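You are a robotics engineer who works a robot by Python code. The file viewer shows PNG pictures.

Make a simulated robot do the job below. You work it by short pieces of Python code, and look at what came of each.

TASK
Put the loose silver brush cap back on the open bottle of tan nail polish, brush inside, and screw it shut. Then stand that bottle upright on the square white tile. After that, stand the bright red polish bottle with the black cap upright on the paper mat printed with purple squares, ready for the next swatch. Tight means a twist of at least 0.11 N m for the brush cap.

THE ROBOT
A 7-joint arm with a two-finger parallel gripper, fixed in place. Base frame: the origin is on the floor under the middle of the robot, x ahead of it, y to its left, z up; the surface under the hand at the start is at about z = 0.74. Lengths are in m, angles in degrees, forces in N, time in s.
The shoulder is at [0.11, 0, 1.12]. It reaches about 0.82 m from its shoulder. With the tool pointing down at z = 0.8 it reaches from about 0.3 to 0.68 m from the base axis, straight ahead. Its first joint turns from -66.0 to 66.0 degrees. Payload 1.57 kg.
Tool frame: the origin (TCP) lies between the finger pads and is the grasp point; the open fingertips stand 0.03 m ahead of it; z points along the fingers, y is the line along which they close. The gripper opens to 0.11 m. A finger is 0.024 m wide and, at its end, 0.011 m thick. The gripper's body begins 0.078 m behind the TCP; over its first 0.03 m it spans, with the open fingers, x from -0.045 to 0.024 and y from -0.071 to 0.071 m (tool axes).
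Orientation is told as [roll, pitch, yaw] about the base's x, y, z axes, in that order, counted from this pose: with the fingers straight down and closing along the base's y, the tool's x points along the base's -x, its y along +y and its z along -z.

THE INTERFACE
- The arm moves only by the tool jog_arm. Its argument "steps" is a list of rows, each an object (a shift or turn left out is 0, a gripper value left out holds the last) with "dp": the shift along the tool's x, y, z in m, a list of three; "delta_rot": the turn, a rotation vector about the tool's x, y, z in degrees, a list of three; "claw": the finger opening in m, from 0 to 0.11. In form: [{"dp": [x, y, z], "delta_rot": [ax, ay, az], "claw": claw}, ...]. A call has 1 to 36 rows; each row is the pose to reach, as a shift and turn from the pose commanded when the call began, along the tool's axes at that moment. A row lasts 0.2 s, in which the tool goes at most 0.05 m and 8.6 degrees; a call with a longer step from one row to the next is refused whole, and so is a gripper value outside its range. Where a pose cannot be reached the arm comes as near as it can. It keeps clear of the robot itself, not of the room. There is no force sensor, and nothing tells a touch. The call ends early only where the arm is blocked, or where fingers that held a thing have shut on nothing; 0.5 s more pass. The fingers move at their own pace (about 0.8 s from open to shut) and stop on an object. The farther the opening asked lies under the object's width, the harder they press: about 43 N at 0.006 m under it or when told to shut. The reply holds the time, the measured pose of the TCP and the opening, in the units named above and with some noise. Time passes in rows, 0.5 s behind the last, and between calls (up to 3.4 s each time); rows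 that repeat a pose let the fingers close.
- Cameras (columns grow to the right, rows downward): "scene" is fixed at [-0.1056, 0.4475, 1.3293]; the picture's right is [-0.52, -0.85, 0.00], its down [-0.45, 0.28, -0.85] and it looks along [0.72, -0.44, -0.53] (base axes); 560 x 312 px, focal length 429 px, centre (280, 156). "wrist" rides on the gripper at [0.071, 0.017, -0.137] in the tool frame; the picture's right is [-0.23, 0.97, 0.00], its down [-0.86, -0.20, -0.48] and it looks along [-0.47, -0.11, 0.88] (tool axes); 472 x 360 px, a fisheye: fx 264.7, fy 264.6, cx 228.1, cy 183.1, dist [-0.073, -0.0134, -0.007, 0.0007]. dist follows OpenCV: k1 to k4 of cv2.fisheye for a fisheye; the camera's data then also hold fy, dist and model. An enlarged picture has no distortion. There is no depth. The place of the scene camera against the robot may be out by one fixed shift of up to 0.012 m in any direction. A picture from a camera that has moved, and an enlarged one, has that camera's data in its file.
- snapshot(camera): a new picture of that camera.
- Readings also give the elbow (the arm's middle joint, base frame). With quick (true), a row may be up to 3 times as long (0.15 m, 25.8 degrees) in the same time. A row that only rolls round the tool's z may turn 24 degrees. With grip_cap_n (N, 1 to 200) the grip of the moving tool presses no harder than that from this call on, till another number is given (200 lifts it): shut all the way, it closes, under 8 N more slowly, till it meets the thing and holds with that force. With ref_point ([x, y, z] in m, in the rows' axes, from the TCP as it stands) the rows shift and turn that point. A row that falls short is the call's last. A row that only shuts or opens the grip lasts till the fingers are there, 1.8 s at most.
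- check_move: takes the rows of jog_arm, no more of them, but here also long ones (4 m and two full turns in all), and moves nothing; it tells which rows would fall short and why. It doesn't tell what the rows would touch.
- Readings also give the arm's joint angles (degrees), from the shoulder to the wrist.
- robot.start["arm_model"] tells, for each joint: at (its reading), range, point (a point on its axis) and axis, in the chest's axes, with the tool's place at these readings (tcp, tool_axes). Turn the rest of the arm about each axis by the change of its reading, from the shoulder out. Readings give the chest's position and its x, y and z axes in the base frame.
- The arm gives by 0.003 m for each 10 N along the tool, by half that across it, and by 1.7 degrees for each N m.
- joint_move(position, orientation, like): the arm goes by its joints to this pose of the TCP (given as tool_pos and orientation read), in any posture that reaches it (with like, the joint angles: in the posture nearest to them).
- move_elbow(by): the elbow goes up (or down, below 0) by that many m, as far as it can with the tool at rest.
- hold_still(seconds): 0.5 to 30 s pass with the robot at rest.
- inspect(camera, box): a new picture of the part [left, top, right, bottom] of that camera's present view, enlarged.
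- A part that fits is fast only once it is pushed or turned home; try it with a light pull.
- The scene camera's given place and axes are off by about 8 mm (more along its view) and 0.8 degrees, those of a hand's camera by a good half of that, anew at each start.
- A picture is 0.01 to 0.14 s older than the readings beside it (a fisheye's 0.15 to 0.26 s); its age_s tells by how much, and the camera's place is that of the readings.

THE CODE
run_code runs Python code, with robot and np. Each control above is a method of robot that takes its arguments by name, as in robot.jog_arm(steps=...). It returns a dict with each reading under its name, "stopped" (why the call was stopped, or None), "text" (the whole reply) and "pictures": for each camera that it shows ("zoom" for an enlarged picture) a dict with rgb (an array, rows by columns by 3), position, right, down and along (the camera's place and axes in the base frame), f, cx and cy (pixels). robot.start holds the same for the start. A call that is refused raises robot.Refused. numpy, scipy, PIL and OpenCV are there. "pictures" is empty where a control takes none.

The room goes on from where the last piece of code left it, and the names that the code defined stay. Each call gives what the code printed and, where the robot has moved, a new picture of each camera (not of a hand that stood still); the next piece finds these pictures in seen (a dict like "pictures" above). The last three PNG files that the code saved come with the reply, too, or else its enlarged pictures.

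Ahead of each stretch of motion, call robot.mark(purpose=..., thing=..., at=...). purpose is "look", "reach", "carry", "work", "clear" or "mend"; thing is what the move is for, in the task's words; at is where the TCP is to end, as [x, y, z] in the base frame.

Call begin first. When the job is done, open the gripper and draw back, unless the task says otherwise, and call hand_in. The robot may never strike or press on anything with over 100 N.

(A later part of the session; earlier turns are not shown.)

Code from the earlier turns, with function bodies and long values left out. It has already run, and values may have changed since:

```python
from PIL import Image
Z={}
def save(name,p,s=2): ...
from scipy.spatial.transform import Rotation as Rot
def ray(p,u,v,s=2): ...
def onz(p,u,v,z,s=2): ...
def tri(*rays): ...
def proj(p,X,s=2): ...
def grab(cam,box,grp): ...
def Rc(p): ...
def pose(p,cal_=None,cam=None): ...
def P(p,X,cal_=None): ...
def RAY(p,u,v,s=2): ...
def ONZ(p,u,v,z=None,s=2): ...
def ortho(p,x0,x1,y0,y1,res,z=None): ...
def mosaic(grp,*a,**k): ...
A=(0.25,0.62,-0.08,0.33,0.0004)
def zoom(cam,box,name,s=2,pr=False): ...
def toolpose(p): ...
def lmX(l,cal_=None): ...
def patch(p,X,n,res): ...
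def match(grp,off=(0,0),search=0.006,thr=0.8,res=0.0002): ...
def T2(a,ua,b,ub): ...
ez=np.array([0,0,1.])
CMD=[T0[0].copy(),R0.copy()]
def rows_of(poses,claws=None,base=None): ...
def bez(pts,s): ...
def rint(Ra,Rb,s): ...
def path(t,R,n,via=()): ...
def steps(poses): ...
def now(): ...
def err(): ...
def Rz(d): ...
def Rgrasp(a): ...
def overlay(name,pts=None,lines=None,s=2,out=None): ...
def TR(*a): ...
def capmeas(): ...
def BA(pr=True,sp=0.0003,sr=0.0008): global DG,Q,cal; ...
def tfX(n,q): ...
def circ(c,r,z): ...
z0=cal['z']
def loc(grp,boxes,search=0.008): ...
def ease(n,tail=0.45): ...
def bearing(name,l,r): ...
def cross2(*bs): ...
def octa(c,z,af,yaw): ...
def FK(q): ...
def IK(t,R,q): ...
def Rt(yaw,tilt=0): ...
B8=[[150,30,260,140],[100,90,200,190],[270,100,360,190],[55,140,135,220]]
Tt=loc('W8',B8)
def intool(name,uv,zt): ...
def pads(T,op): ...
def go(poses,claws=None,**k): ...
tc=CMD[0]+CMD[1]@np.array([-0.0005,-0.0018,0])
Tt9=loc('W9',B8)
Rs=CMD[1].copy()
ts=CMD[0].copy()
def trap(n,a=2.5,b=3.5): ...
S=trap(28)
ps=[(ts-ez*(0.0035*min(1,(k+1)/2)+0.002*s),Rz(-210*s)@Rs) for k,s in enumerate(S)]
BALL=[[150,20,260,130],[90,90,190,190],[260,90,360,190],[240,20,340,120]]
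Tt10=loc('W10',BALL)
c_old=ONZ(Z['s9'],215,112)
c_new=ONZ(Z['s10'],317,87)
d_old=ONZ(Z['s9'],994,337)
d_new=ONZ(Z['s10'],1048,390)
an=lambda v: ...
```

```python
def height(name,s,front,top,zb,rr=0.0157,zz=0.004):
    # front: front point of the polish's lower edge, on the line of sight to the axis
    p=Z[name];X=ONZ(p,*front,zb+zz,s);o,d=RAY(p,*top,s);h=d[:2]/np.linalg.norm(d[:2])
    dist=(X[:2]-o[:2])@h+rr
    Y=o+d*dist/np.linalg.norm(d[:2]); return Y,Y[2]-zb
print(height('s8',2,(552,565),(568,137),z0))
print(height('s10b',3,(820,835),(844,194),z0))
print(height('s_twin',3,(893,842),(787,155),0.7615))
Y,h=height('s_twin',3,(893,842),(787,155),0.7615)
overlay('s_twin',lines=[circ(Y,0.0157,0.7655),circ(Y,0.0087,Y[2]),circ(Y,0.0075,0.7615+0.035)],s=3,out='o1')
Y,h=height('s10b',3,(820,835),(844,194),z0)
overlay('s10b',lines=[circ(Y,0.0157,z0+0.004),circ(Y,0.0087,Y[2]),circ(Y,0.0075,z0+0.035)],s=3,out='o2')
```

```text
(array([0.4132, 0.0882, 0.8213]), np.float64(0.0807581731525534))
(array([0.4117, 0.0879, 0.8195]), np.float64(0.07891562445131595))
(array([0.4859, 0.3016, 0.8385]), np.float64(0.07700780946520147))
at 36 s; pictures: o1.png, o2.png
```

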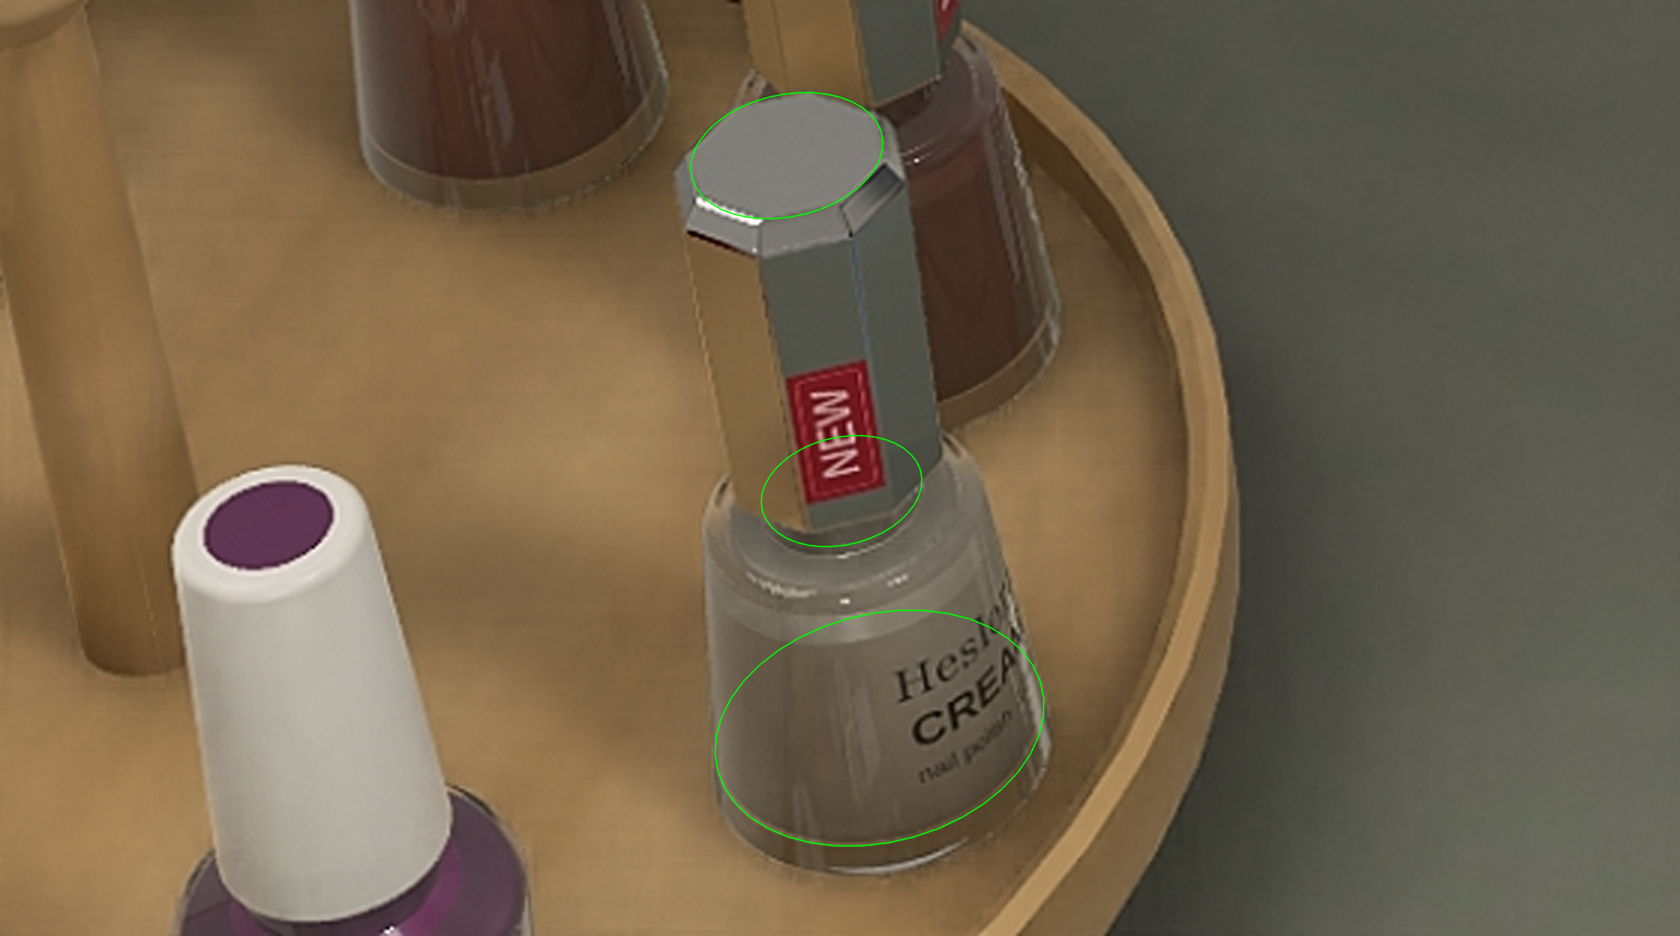

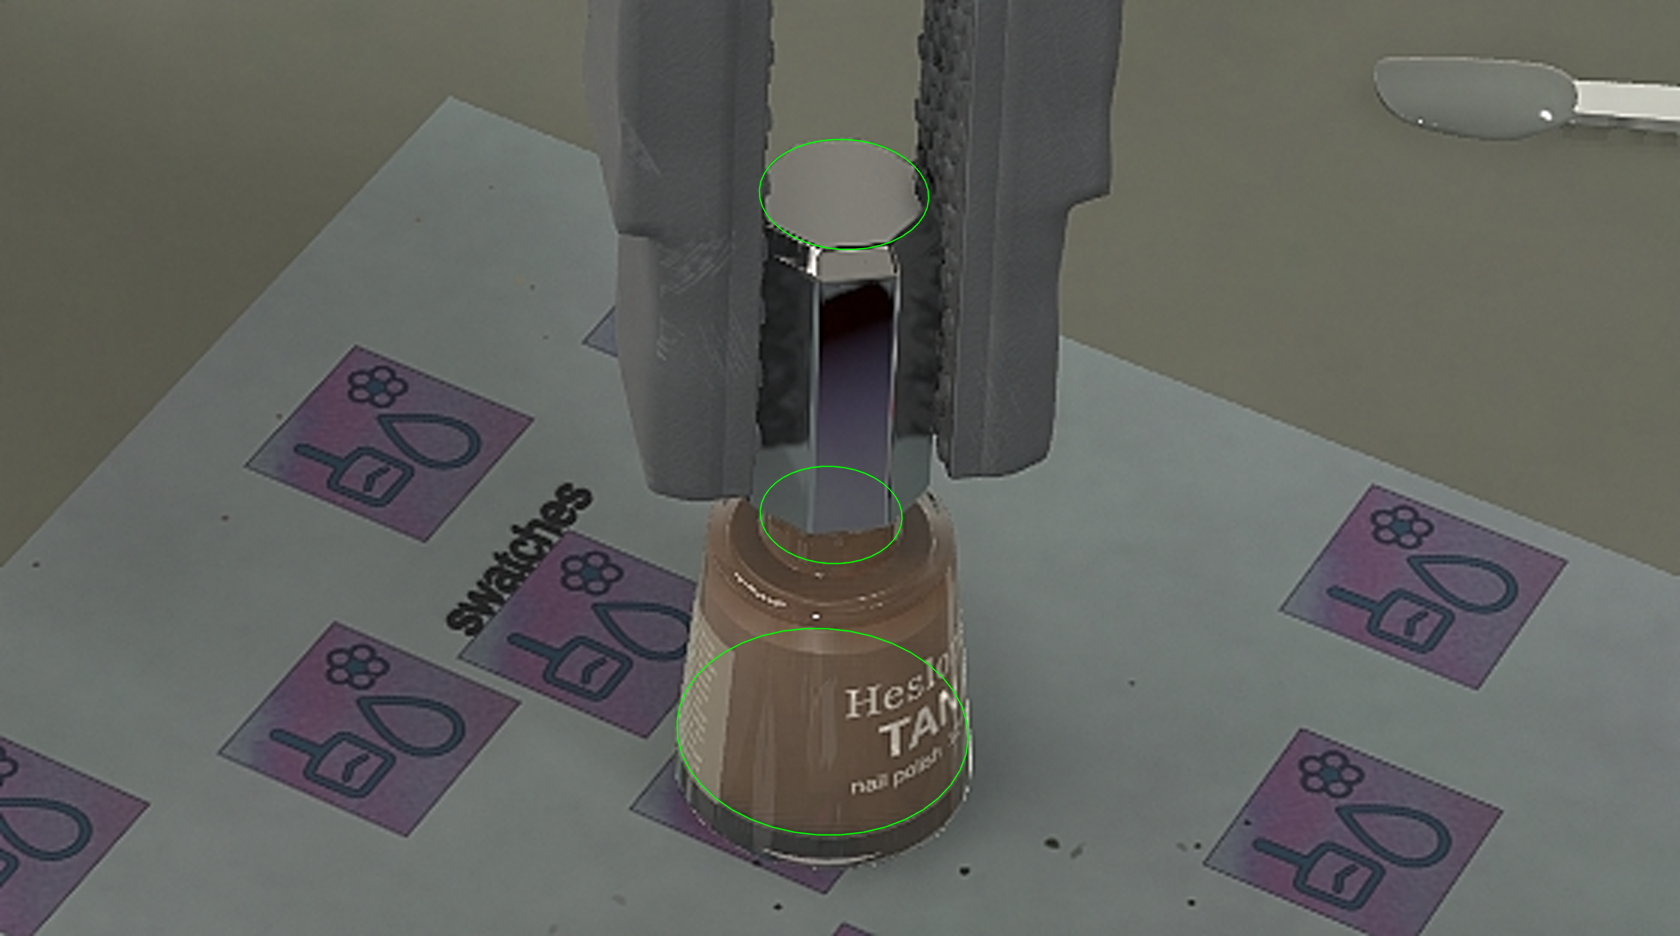

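```python
B2=np.array([0.522,0.005,0.8192])
robot.mark(purpose='carry',thing='tan bottle off the loose mat onto the bare table, to tighten the cap',at=B2.tolist())
t=CMD[0].copy(); t[2]=0.8265
r=go(path(t,CMD[1],4))
zoom('wrist',[175,115,265,205],'w11')
zoom('scene',[282,208,324,260],'s11b',s=3)
```

```text
t: 37.2
tool_pos: [0.4126, 0.0889, 0.8267]
orientation: [0.3, 0.1, -24.5]
opening: 0.0201
joint angles: [-28.4, 53.1, -7.6, 119.8, 41.1, 9.4, 7.5]
elbow: [0.3637, 0.1308, 1.3039]
joints allow a turn about the tool's z of: [200.0, -290.0]
 | stopped: None
cmd [0.412  0.0888 0.8265] err mm [ 0.6721  1.1518 -0.2399] deg [ 0.1451 -0.0731  0.1398]
at 38 s; pictures: scene, wrist, w11.png, s11b.png
```

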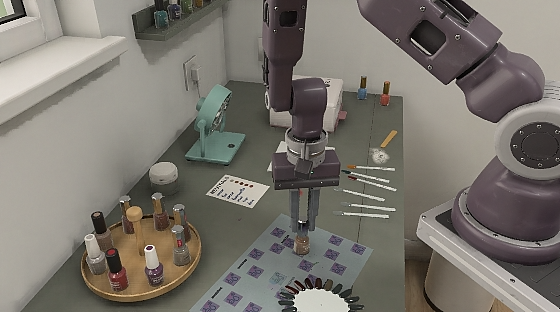

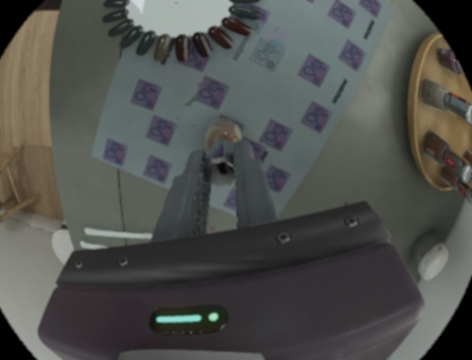

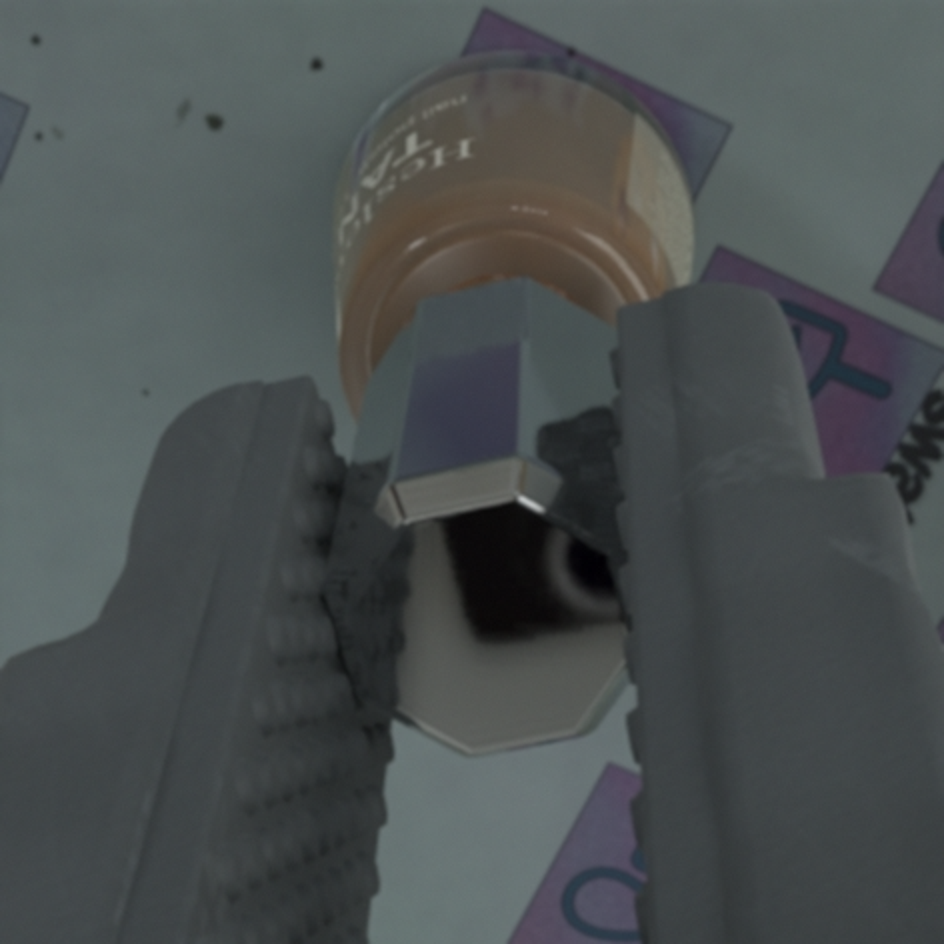

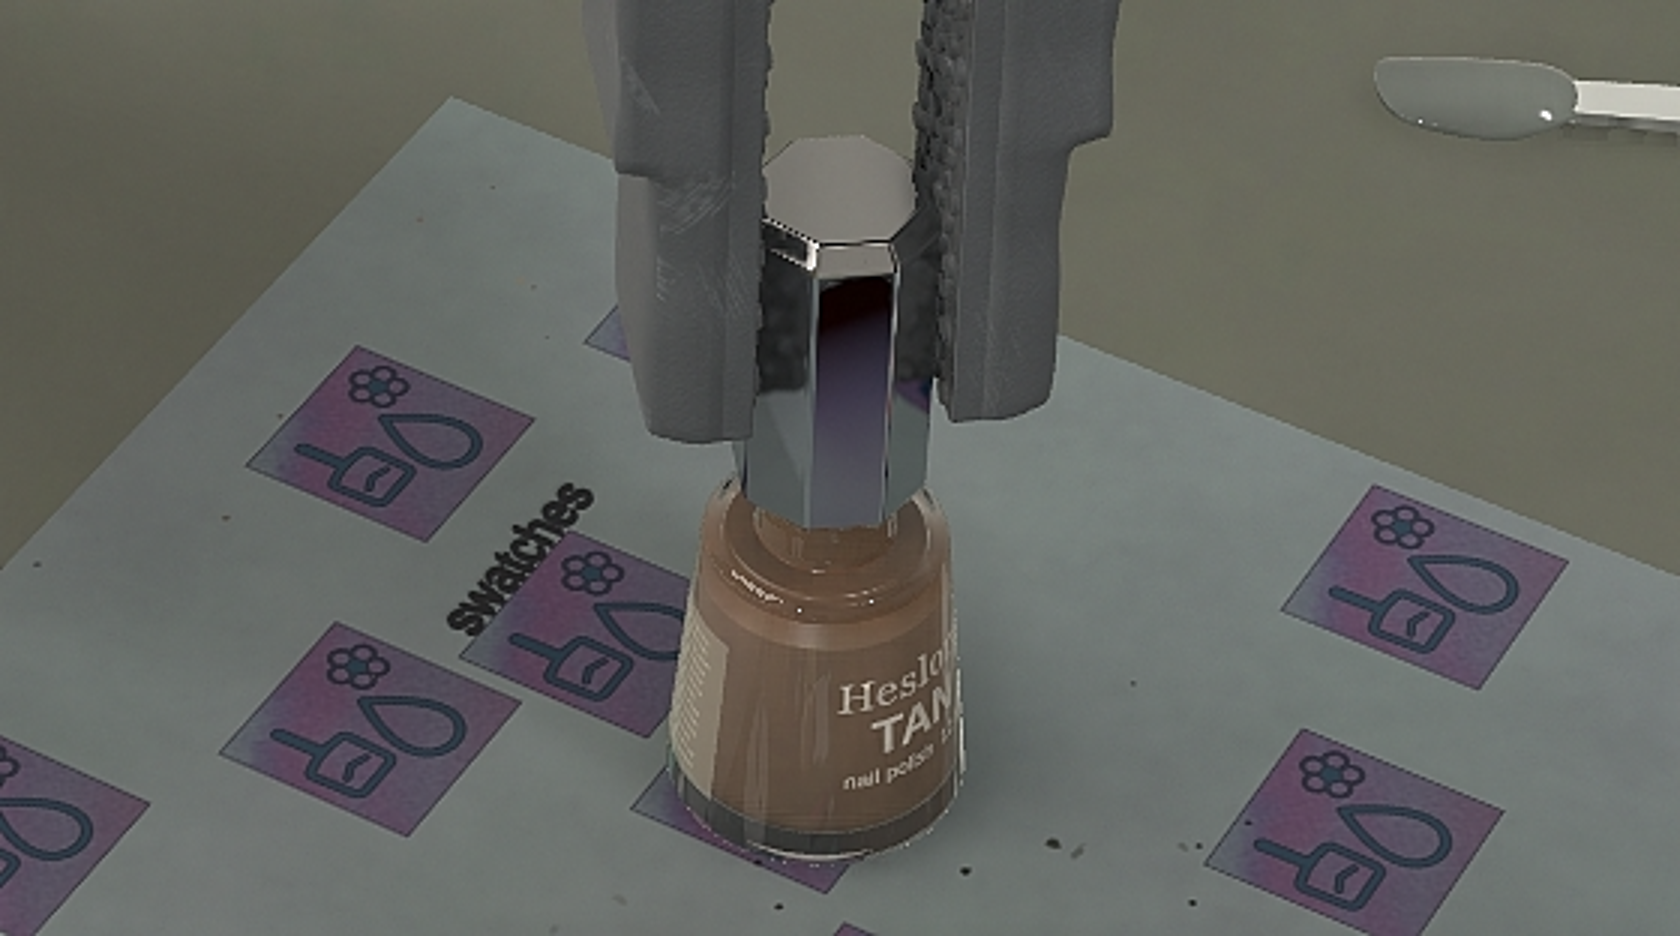

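```python
print(r['text'])
t=CMD[0].copy(); t[2]=0.8190
robot.mark(purpose='mend',thing='silver brush cap: grip it again after the slip',at=t.tolist())
R_=CMD[1].copy()
r=go([(CMD[0]-0.002*ez,R_),(t+0.001*ez,R_),(t,R_),(t,R_)],[0.025,0.025,0.025,0.0],grip_cap_n=42)
zoom('scene',[282,208,324,260],'s12a',s=2)
if r['opening']<0.0196:
    robot.mark(purpose='carry',thing='tan bottle off the loose mat onto the bare table, to tighten the cap',at=B2.tolist())
    r=go(path(t+0.008*ez,R_,4),[0.0]*4)
zoom('wrist',[175,115,265,205],'w12')
zoom('scene',[282,208,324,260],'s12b',s=2)
```

```text
t: 37.2
tool_pos: [0.4126, 0.0889, 0.8267]
orientation: [0.3, 0.1, -24.5]
opening: 0.0201
joint angles: [-28.4, 53.1, -7.6, 119.8, 41.1, 9.4, 7.5]
elbow: [0.3637, 0.1308, 1.3039]
joints allow a turn about the tool's z of: [200.0, -290.0]
chest position: [0.1111, -0.0006, 1.1188]
chest axes: [[1.0, 0.0, 0.0], [0.0, 1.0, 0.0], [0.0, 0.0, 1.0]]
t: 39.1
tool_pos: [0.4121, 0.0883, 0.8183]
orientation: [0.3, 0.1, -24.4]
opening: 0.019
joint angles: [-27.4, 54.4, -6.4, 119.5, 41.5, 8.1, 6.9]
elbow: [0.3661, 0.131, 1.2914]
joints allow a turn about the tool's z of: [200.0, -290.0]
 | stopped: None
cmd [0.412  0.0888 0.819 ] err mm [-1.2129 -0.292  -0.5289] deg [ 0.0961 -0.0461  0.1135]
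t: 40.2
tool_pos: [0.4114, 0.0906, 0.8273]
orientation: [0.3, 0.1, -24.5]
opening: 0.019
joint angles: [-28.5, 53.0, -7.5, 120.0, 41.2, 9.4, 7.5]
elbow: [0.3634, 0.1336, 1.3029]
joints allow a turn about the tool's z of: [200.0, -290.0]
 | stopped: None
cmd [0.412  0.0888 0.827 ] err mm [-1.6305  1.2876  0.8125] deg [ 0.0528 -0.0536  0.196 ]
at 40 s; pictures: scene, wrist, s12a.png, w12.png, s12b.png
```

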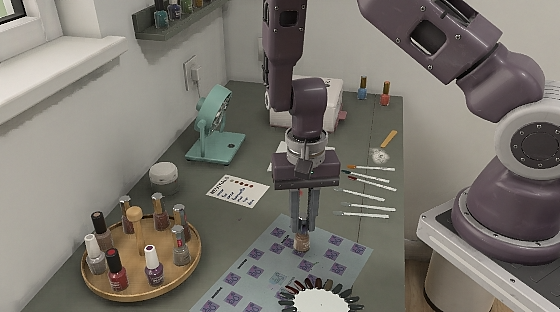

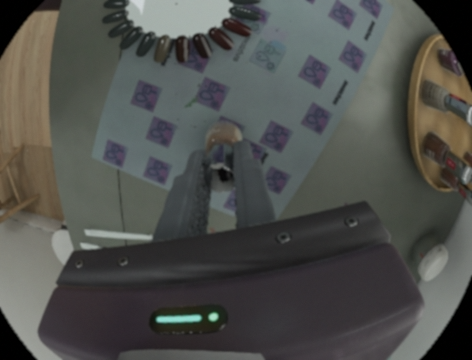

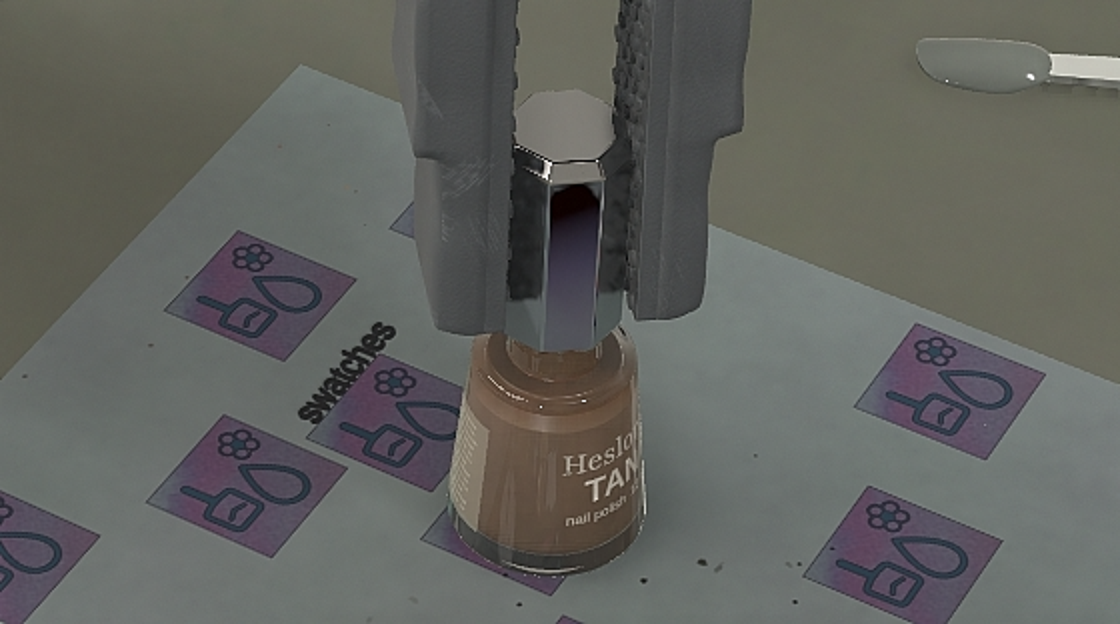

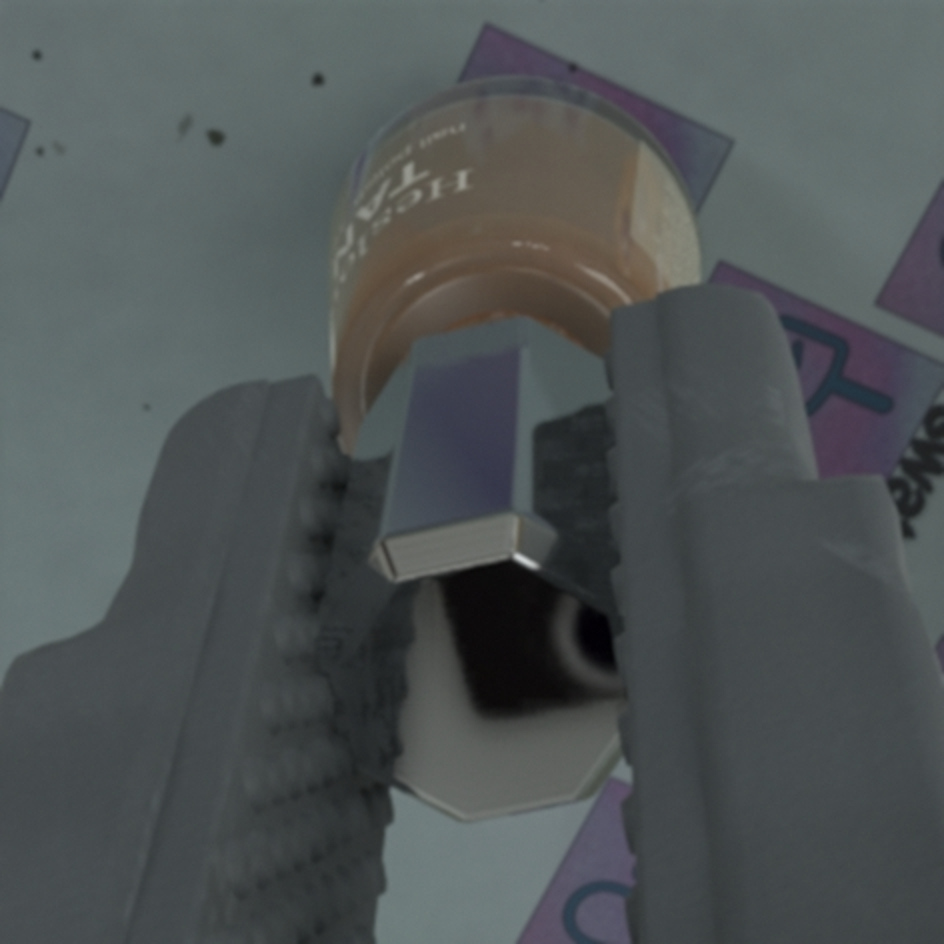

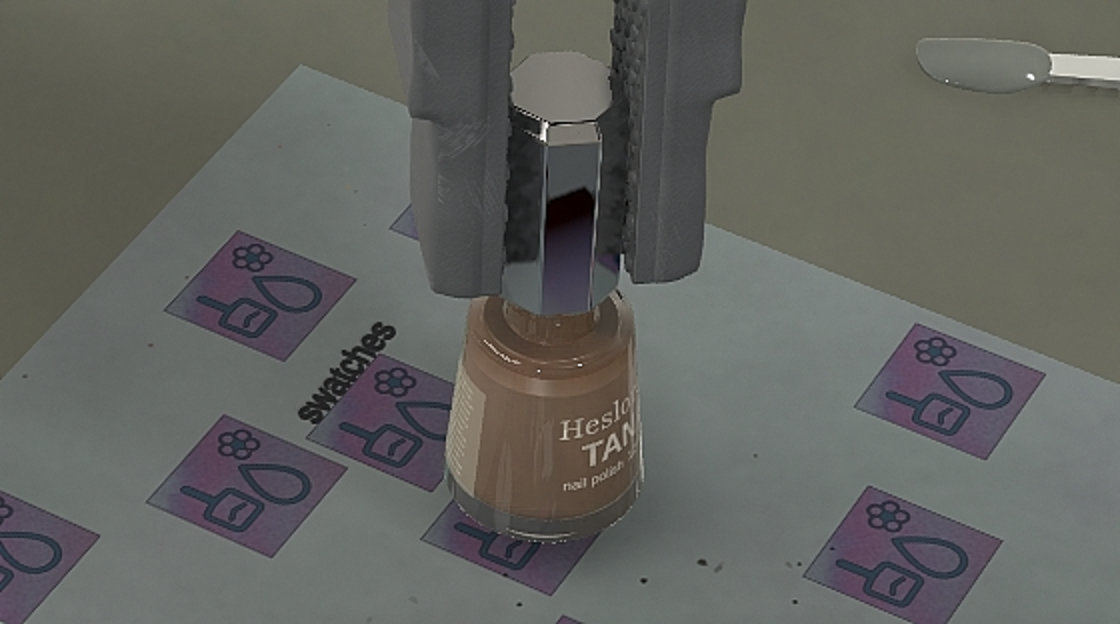

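```python
Rs=CMD[1].copy(); ts=CMD[0].copy()
B2=np.array([0.522,0.005,0.8185])
S=trap(25); E=ease(25)
ps=[(bez([ts,ts+0.015*ez,B2+0.025*ez,B2],e),Rz(180*s)@Rs) for s,e in zip(S,E)]
print(steps(ps))
chk=robot.check_move(steps=rows_of(ps+[(B2-0.01*ez,Rz(180-k)@Rs) for k in (60,120,180,240,300,320)]))['text']; print(chk)
if 'every row' in chk:
    r=go(ps,[0.0]*len(ps))
    print(P(robot.start['pictures']['scene']|{'cam':'scene'},B2-0.04*ez))
    zoom('wrist',[175,115,265,205],'w13')
    u,v=P(robot.start['pictures']['scene']|{'cam':'scene'},B2-0.04*ez)
    SB=[u-24,v-26,u+24,v+26]
    zoom('scene',SB,'s13',s=3)
```

```text
(np.float64(0.011832895629534317), np.float64(8.150064683053051))
every row is in reach
t: 45.5
tool_pos: [0.5215, 0.0057, 0.8181]
orientation: [-0.2, -0.1, 155.4]
opening: 0.019
joint angles: [7.0, 57.6, 17.6, 110.4, -49.2, 19.6, -105.3]
elbow: [0.4094, -0.0283, 1.2777]
joints allow a turn about the tool's z of: [360.0, -90.0]
 | stopped: None
cmd [0.522  0.005  0.8185] err mm [ 0.3268  1.2443 -0.4438] deg [ 0.1422 -0.0559 -0.0913]
[305.7087 192.1719]
at 46 s; pictures: scene, wrist, w13.png, s13.png
```

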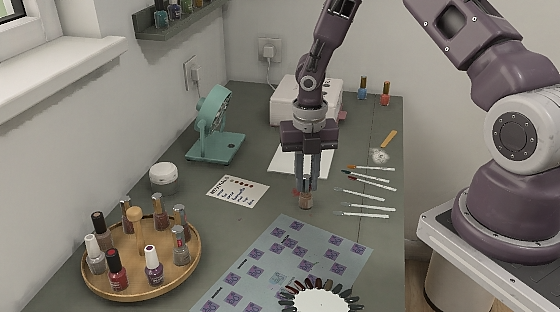

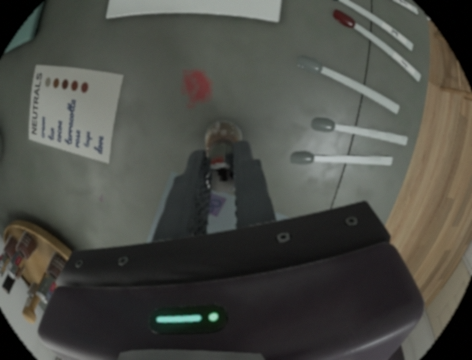

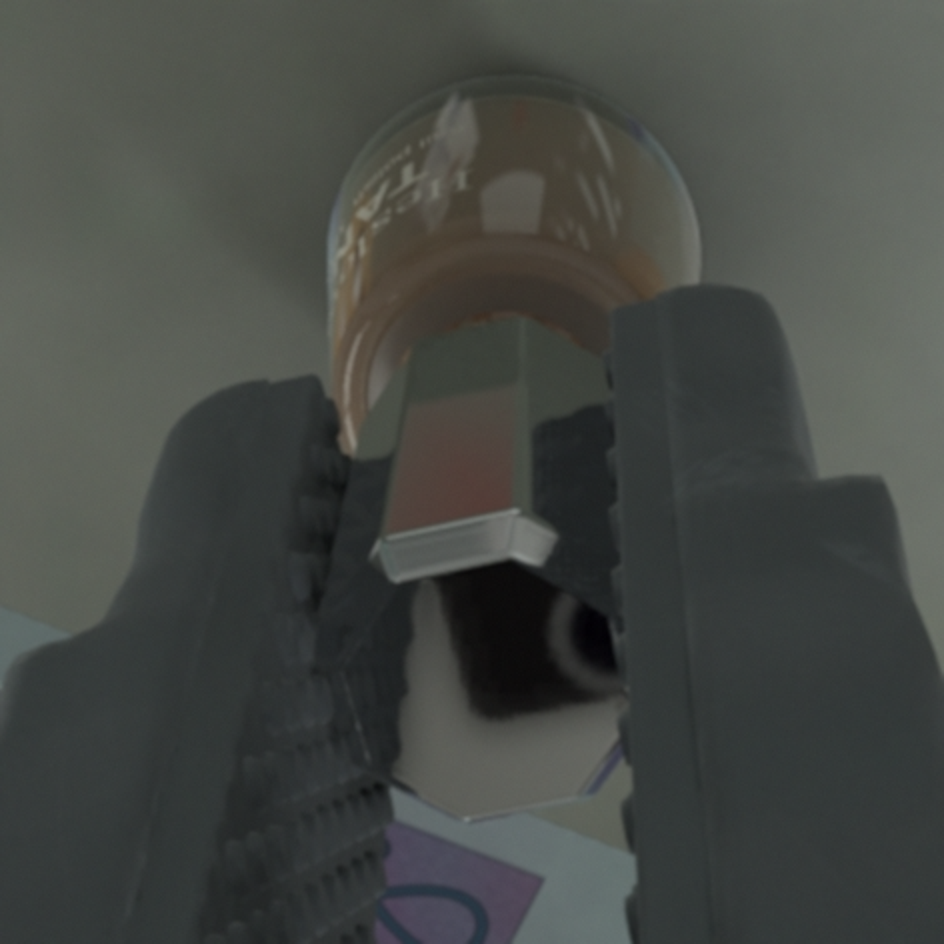

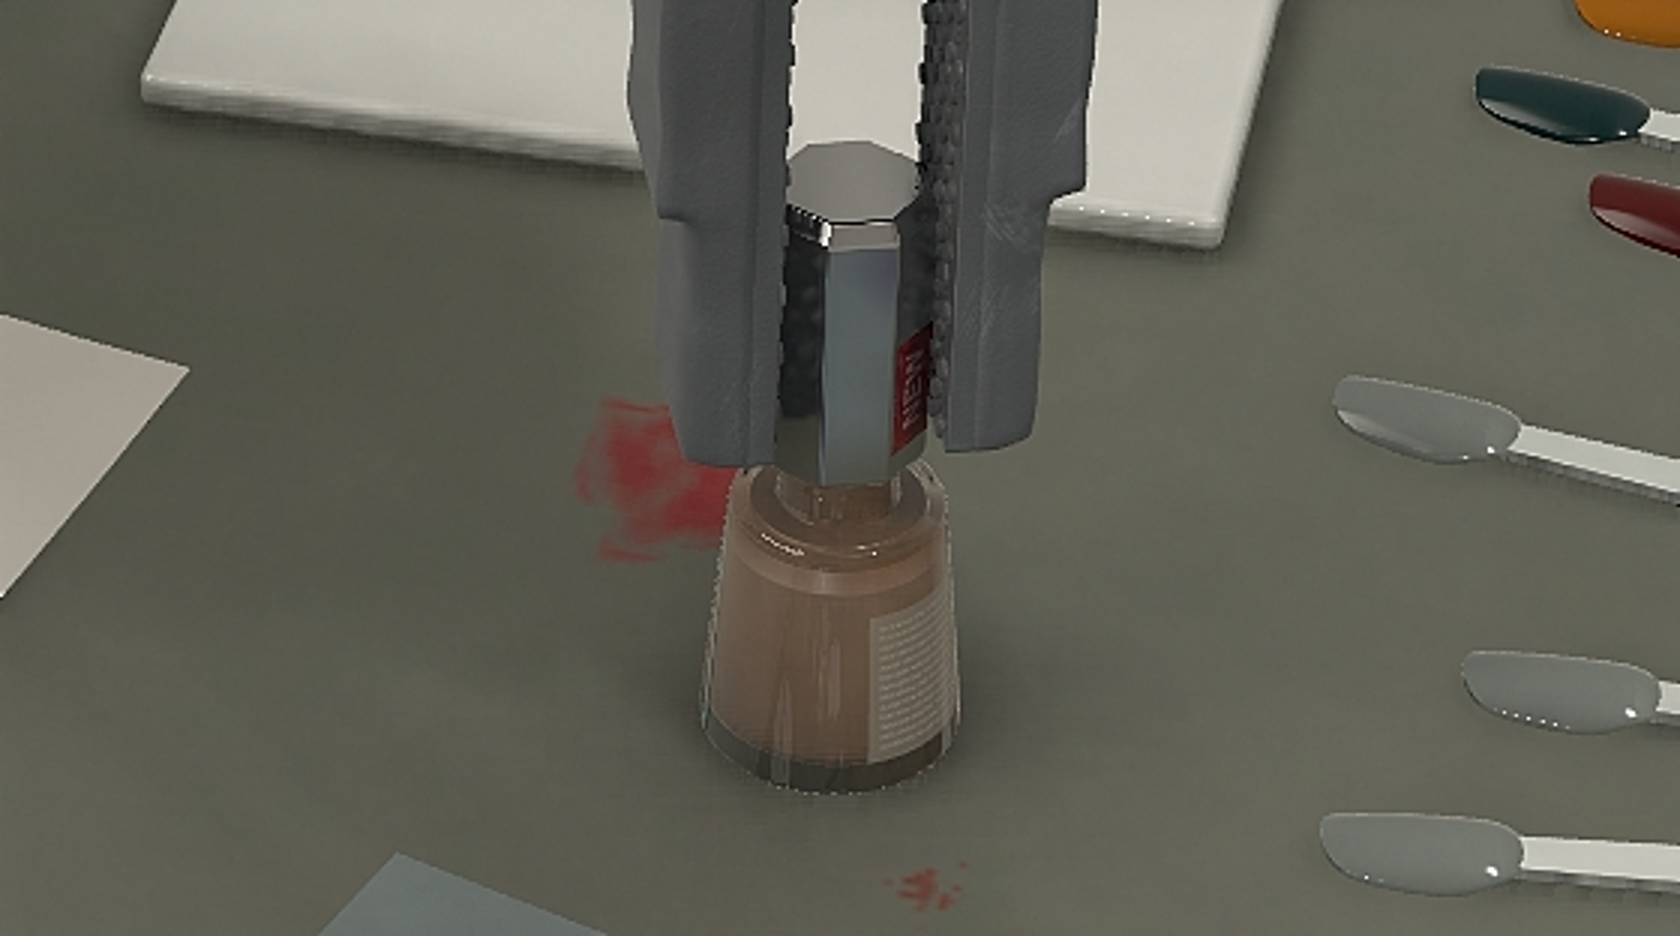

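```python
Rs=CMD[1].copy(); ts=CMD[0].copy()
robot.mark(purpose='work',thing='silver brush cap: screw it shut',at=(ts-0.002*ez).tolist())
S=trap(21)
ps=[(ts-0.003*ez,Rs),(ts-0.006*ez,Rs)]+[(ts-ez*(0.0065+0.0013*s),Rz(-150*s)@Rs) for s in S]
print(steps(ps))
r=go(ps,[0.0]*len(ps))
zoom('wrist',[175,115,265,205],'w14')
zoom('scene',SB,'s14',s=3)
```

```text
(np.float64(0.0030000000000000027), np.float64(8.293838862559257))
t: 50.4
tool_pos: [0.5228, 0.0045, 0.8168]
orientation: [0.1, -0.4, 5.8]
opening: 0.019
joint angles: [-10.6, 59.3, -5.8, 99.0, 13.5, 22.0, -10.5]
elbow: [0.4041, 0.0508, 1.2686]
joints allow a turn about the tool's z of: [220.0, -240.0]
 | stopped: None
cmd [0.522  0.005  0.8107] err mm [ 0.3679 -1.3703  6.8886] deg [ 0.1217 -0.4014  0.1434]
at 50 s; pictures: scene, wrist, w14.png, s14.png
```

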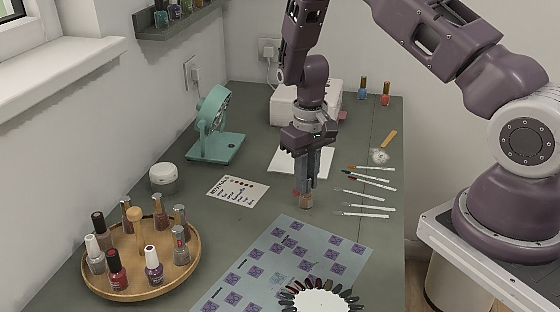

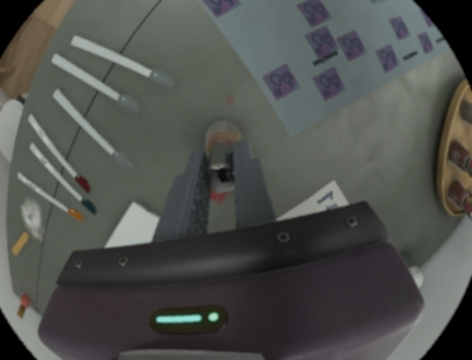

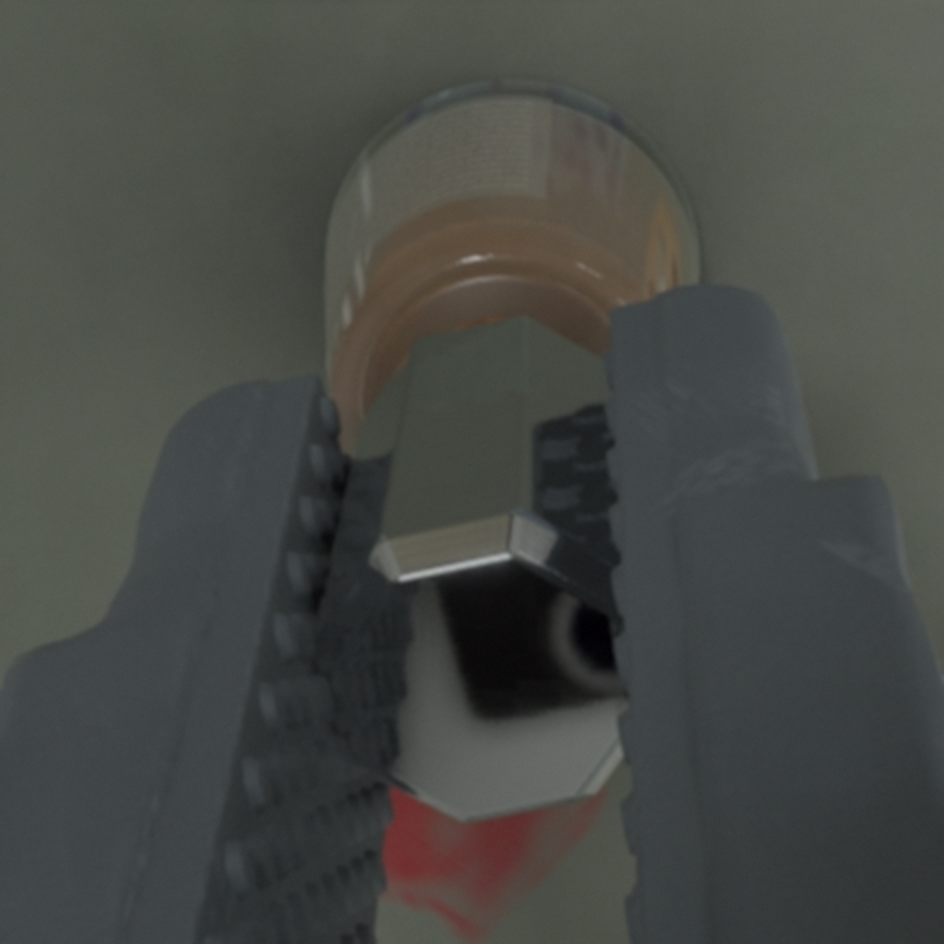

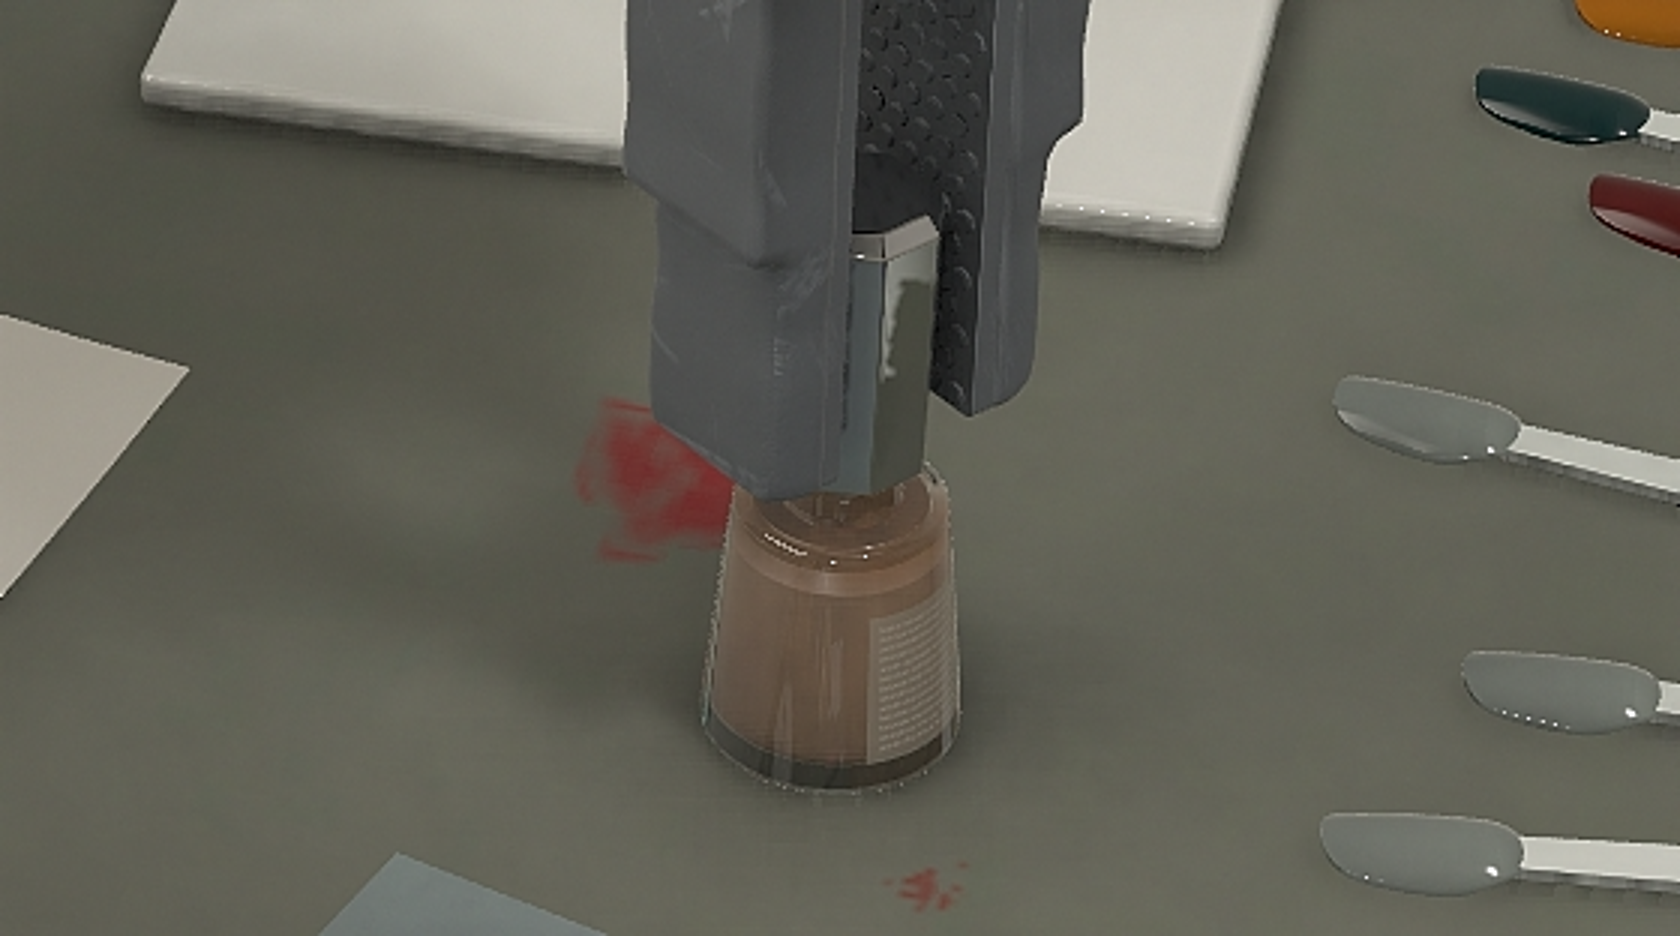

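```python
Rs=CMD[1].copy(); ts=CMD[0].copy()
S=trap(12,2,3)
ps=[(ts-ez*(0.0025*min(1,(k+1)/3)+0.0005*s),Rz(-70*s)@Rs) for k,s in enumerate(S)]
print(steps(ps))
r=go(ps,[0.0]*len(ps))
zoom('wrist',[175,115,265,205],'w15')
zoom('scene',SB,'s15',s=3)
```

```text
(np.float64(0.0008859649122807678), np.float64(7.368421052631589))
t: 53.2
tool_pos: [0.523, 0.0034, 0.8161]
orientation: [0.0, -0.2, -64.5]
opening: 0.019
joint angles: [-19.5, 63.0, -21.9, 93.8, 39.9, 31.1, 38.2]
elbow: [0.4097, 0.0935, 1.2479]
joints allow a turn about the tool's z of: [150.0, -310.0]
 | stopped: None
cmd [0.522  0.005  0.8077] err mm [ 0.6625 -0.7287  7.3704] deg [-0.0354 -0.0994 -0.0583]
at 53 s; pictures: scene, wrist, w15.png, s15.png
```

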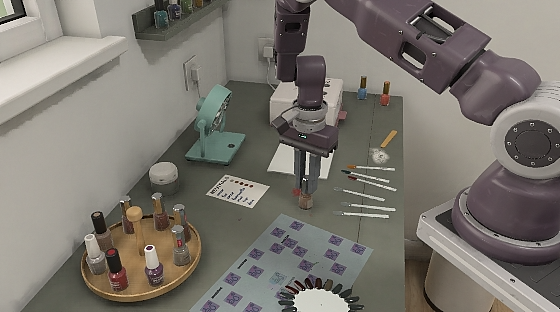

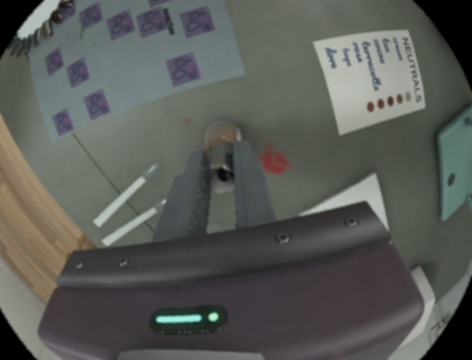

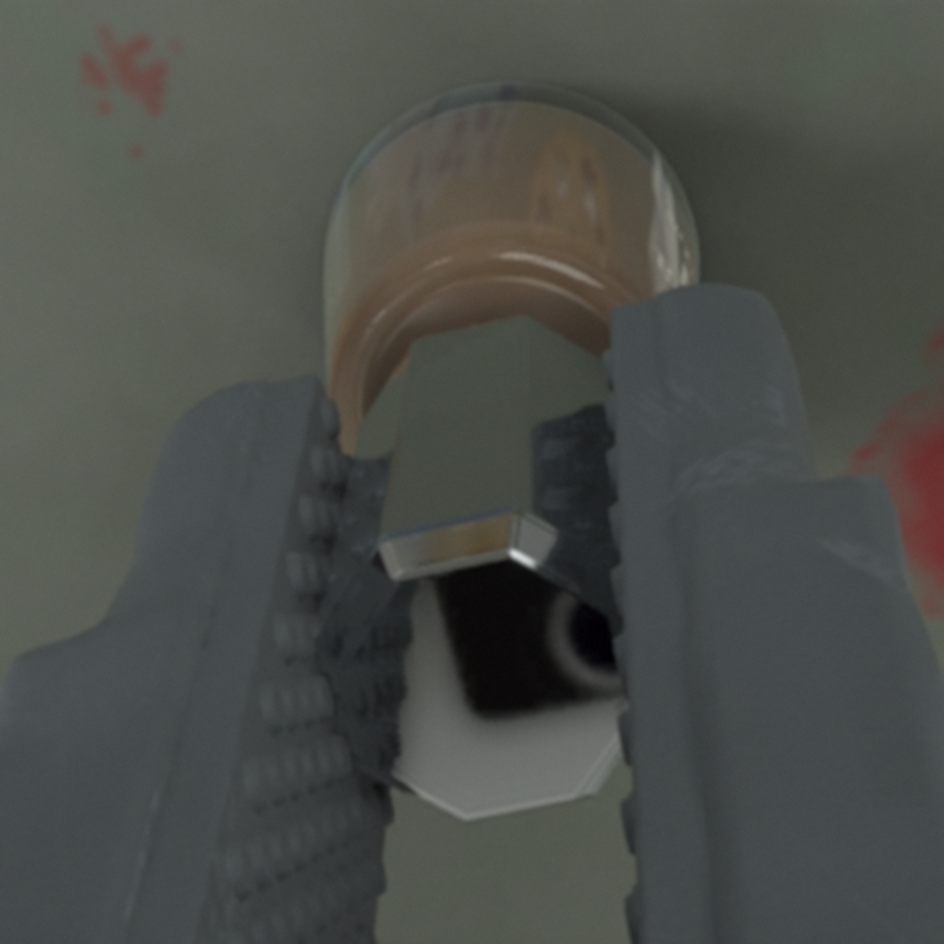

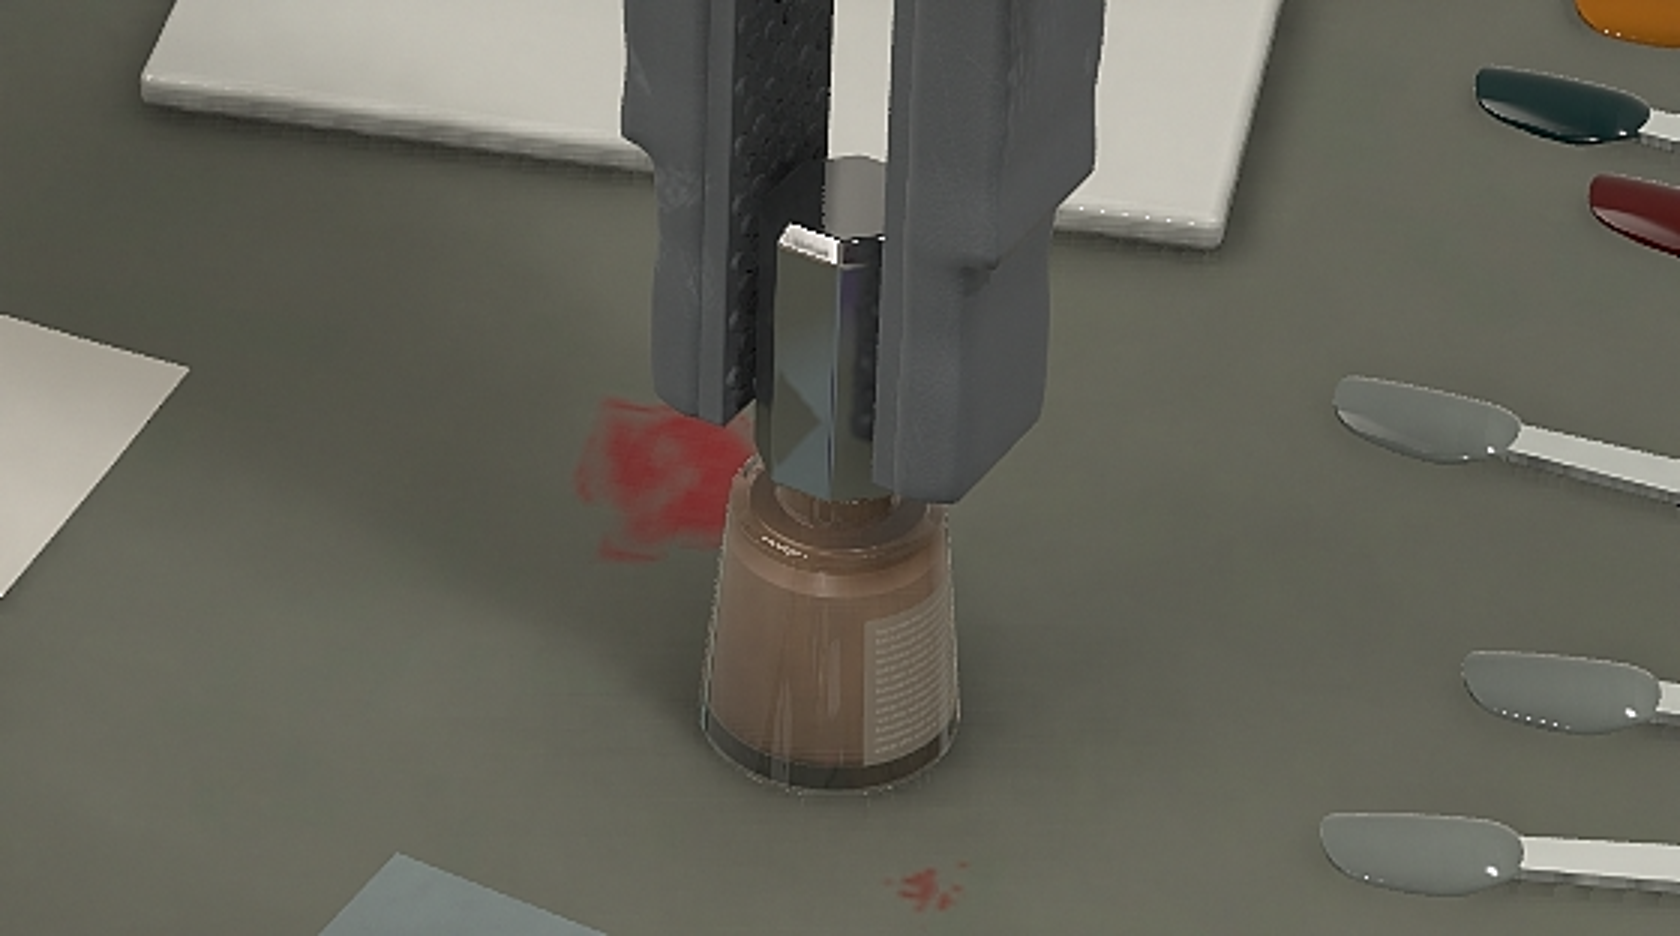

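```python
zt=z0-0.0005
print(height('s13',3,(828,765),(855,182),zt),height('s15',3,(828,767),(850,196),zt))
Rs=CMD[1].copy(); ts=CMD[0].copy()
S=trap(8,1.5,2.5)
ps=[(ts-ez*(0.0008*s),Rz(-40*s)@Rs) for k,s in enumerate(S)]
r=go(ps,[0.0]*len(ps))
zoom('wrist',[175,115,265,205],'w16')
zoom('scene',SB,'s16',s=3)
```

```text
(array([0.5233, 0.0029, 0.8193]), np.float64(0.07920764300597882)) (array([0.5233, 0.0035, 0.8175]), np.float64(0.07743562978560359))
t: 55.0
tool_pos: [0.523, 0.0039, 0.8158]
orientation: [-0.2, -0.1, -104.3]
opening: 0.019
joint angles: [-23.8, 65.8, -30.4, 91.9, 49.8, 37.0, 71.1]
elbow: [0.4032, 0.1149, 1.2369]
joints allow a turn about the tool's z of: [110.0, -350.0]
 | stopped: None
cmd [0.522  0.005  0.8069] err mm [0.4136 0.361  9.5551] deg [-0.1678  0.2745  0.1922]
at 55 s; pictures: scene, wrist, w16.png, s16.png
```

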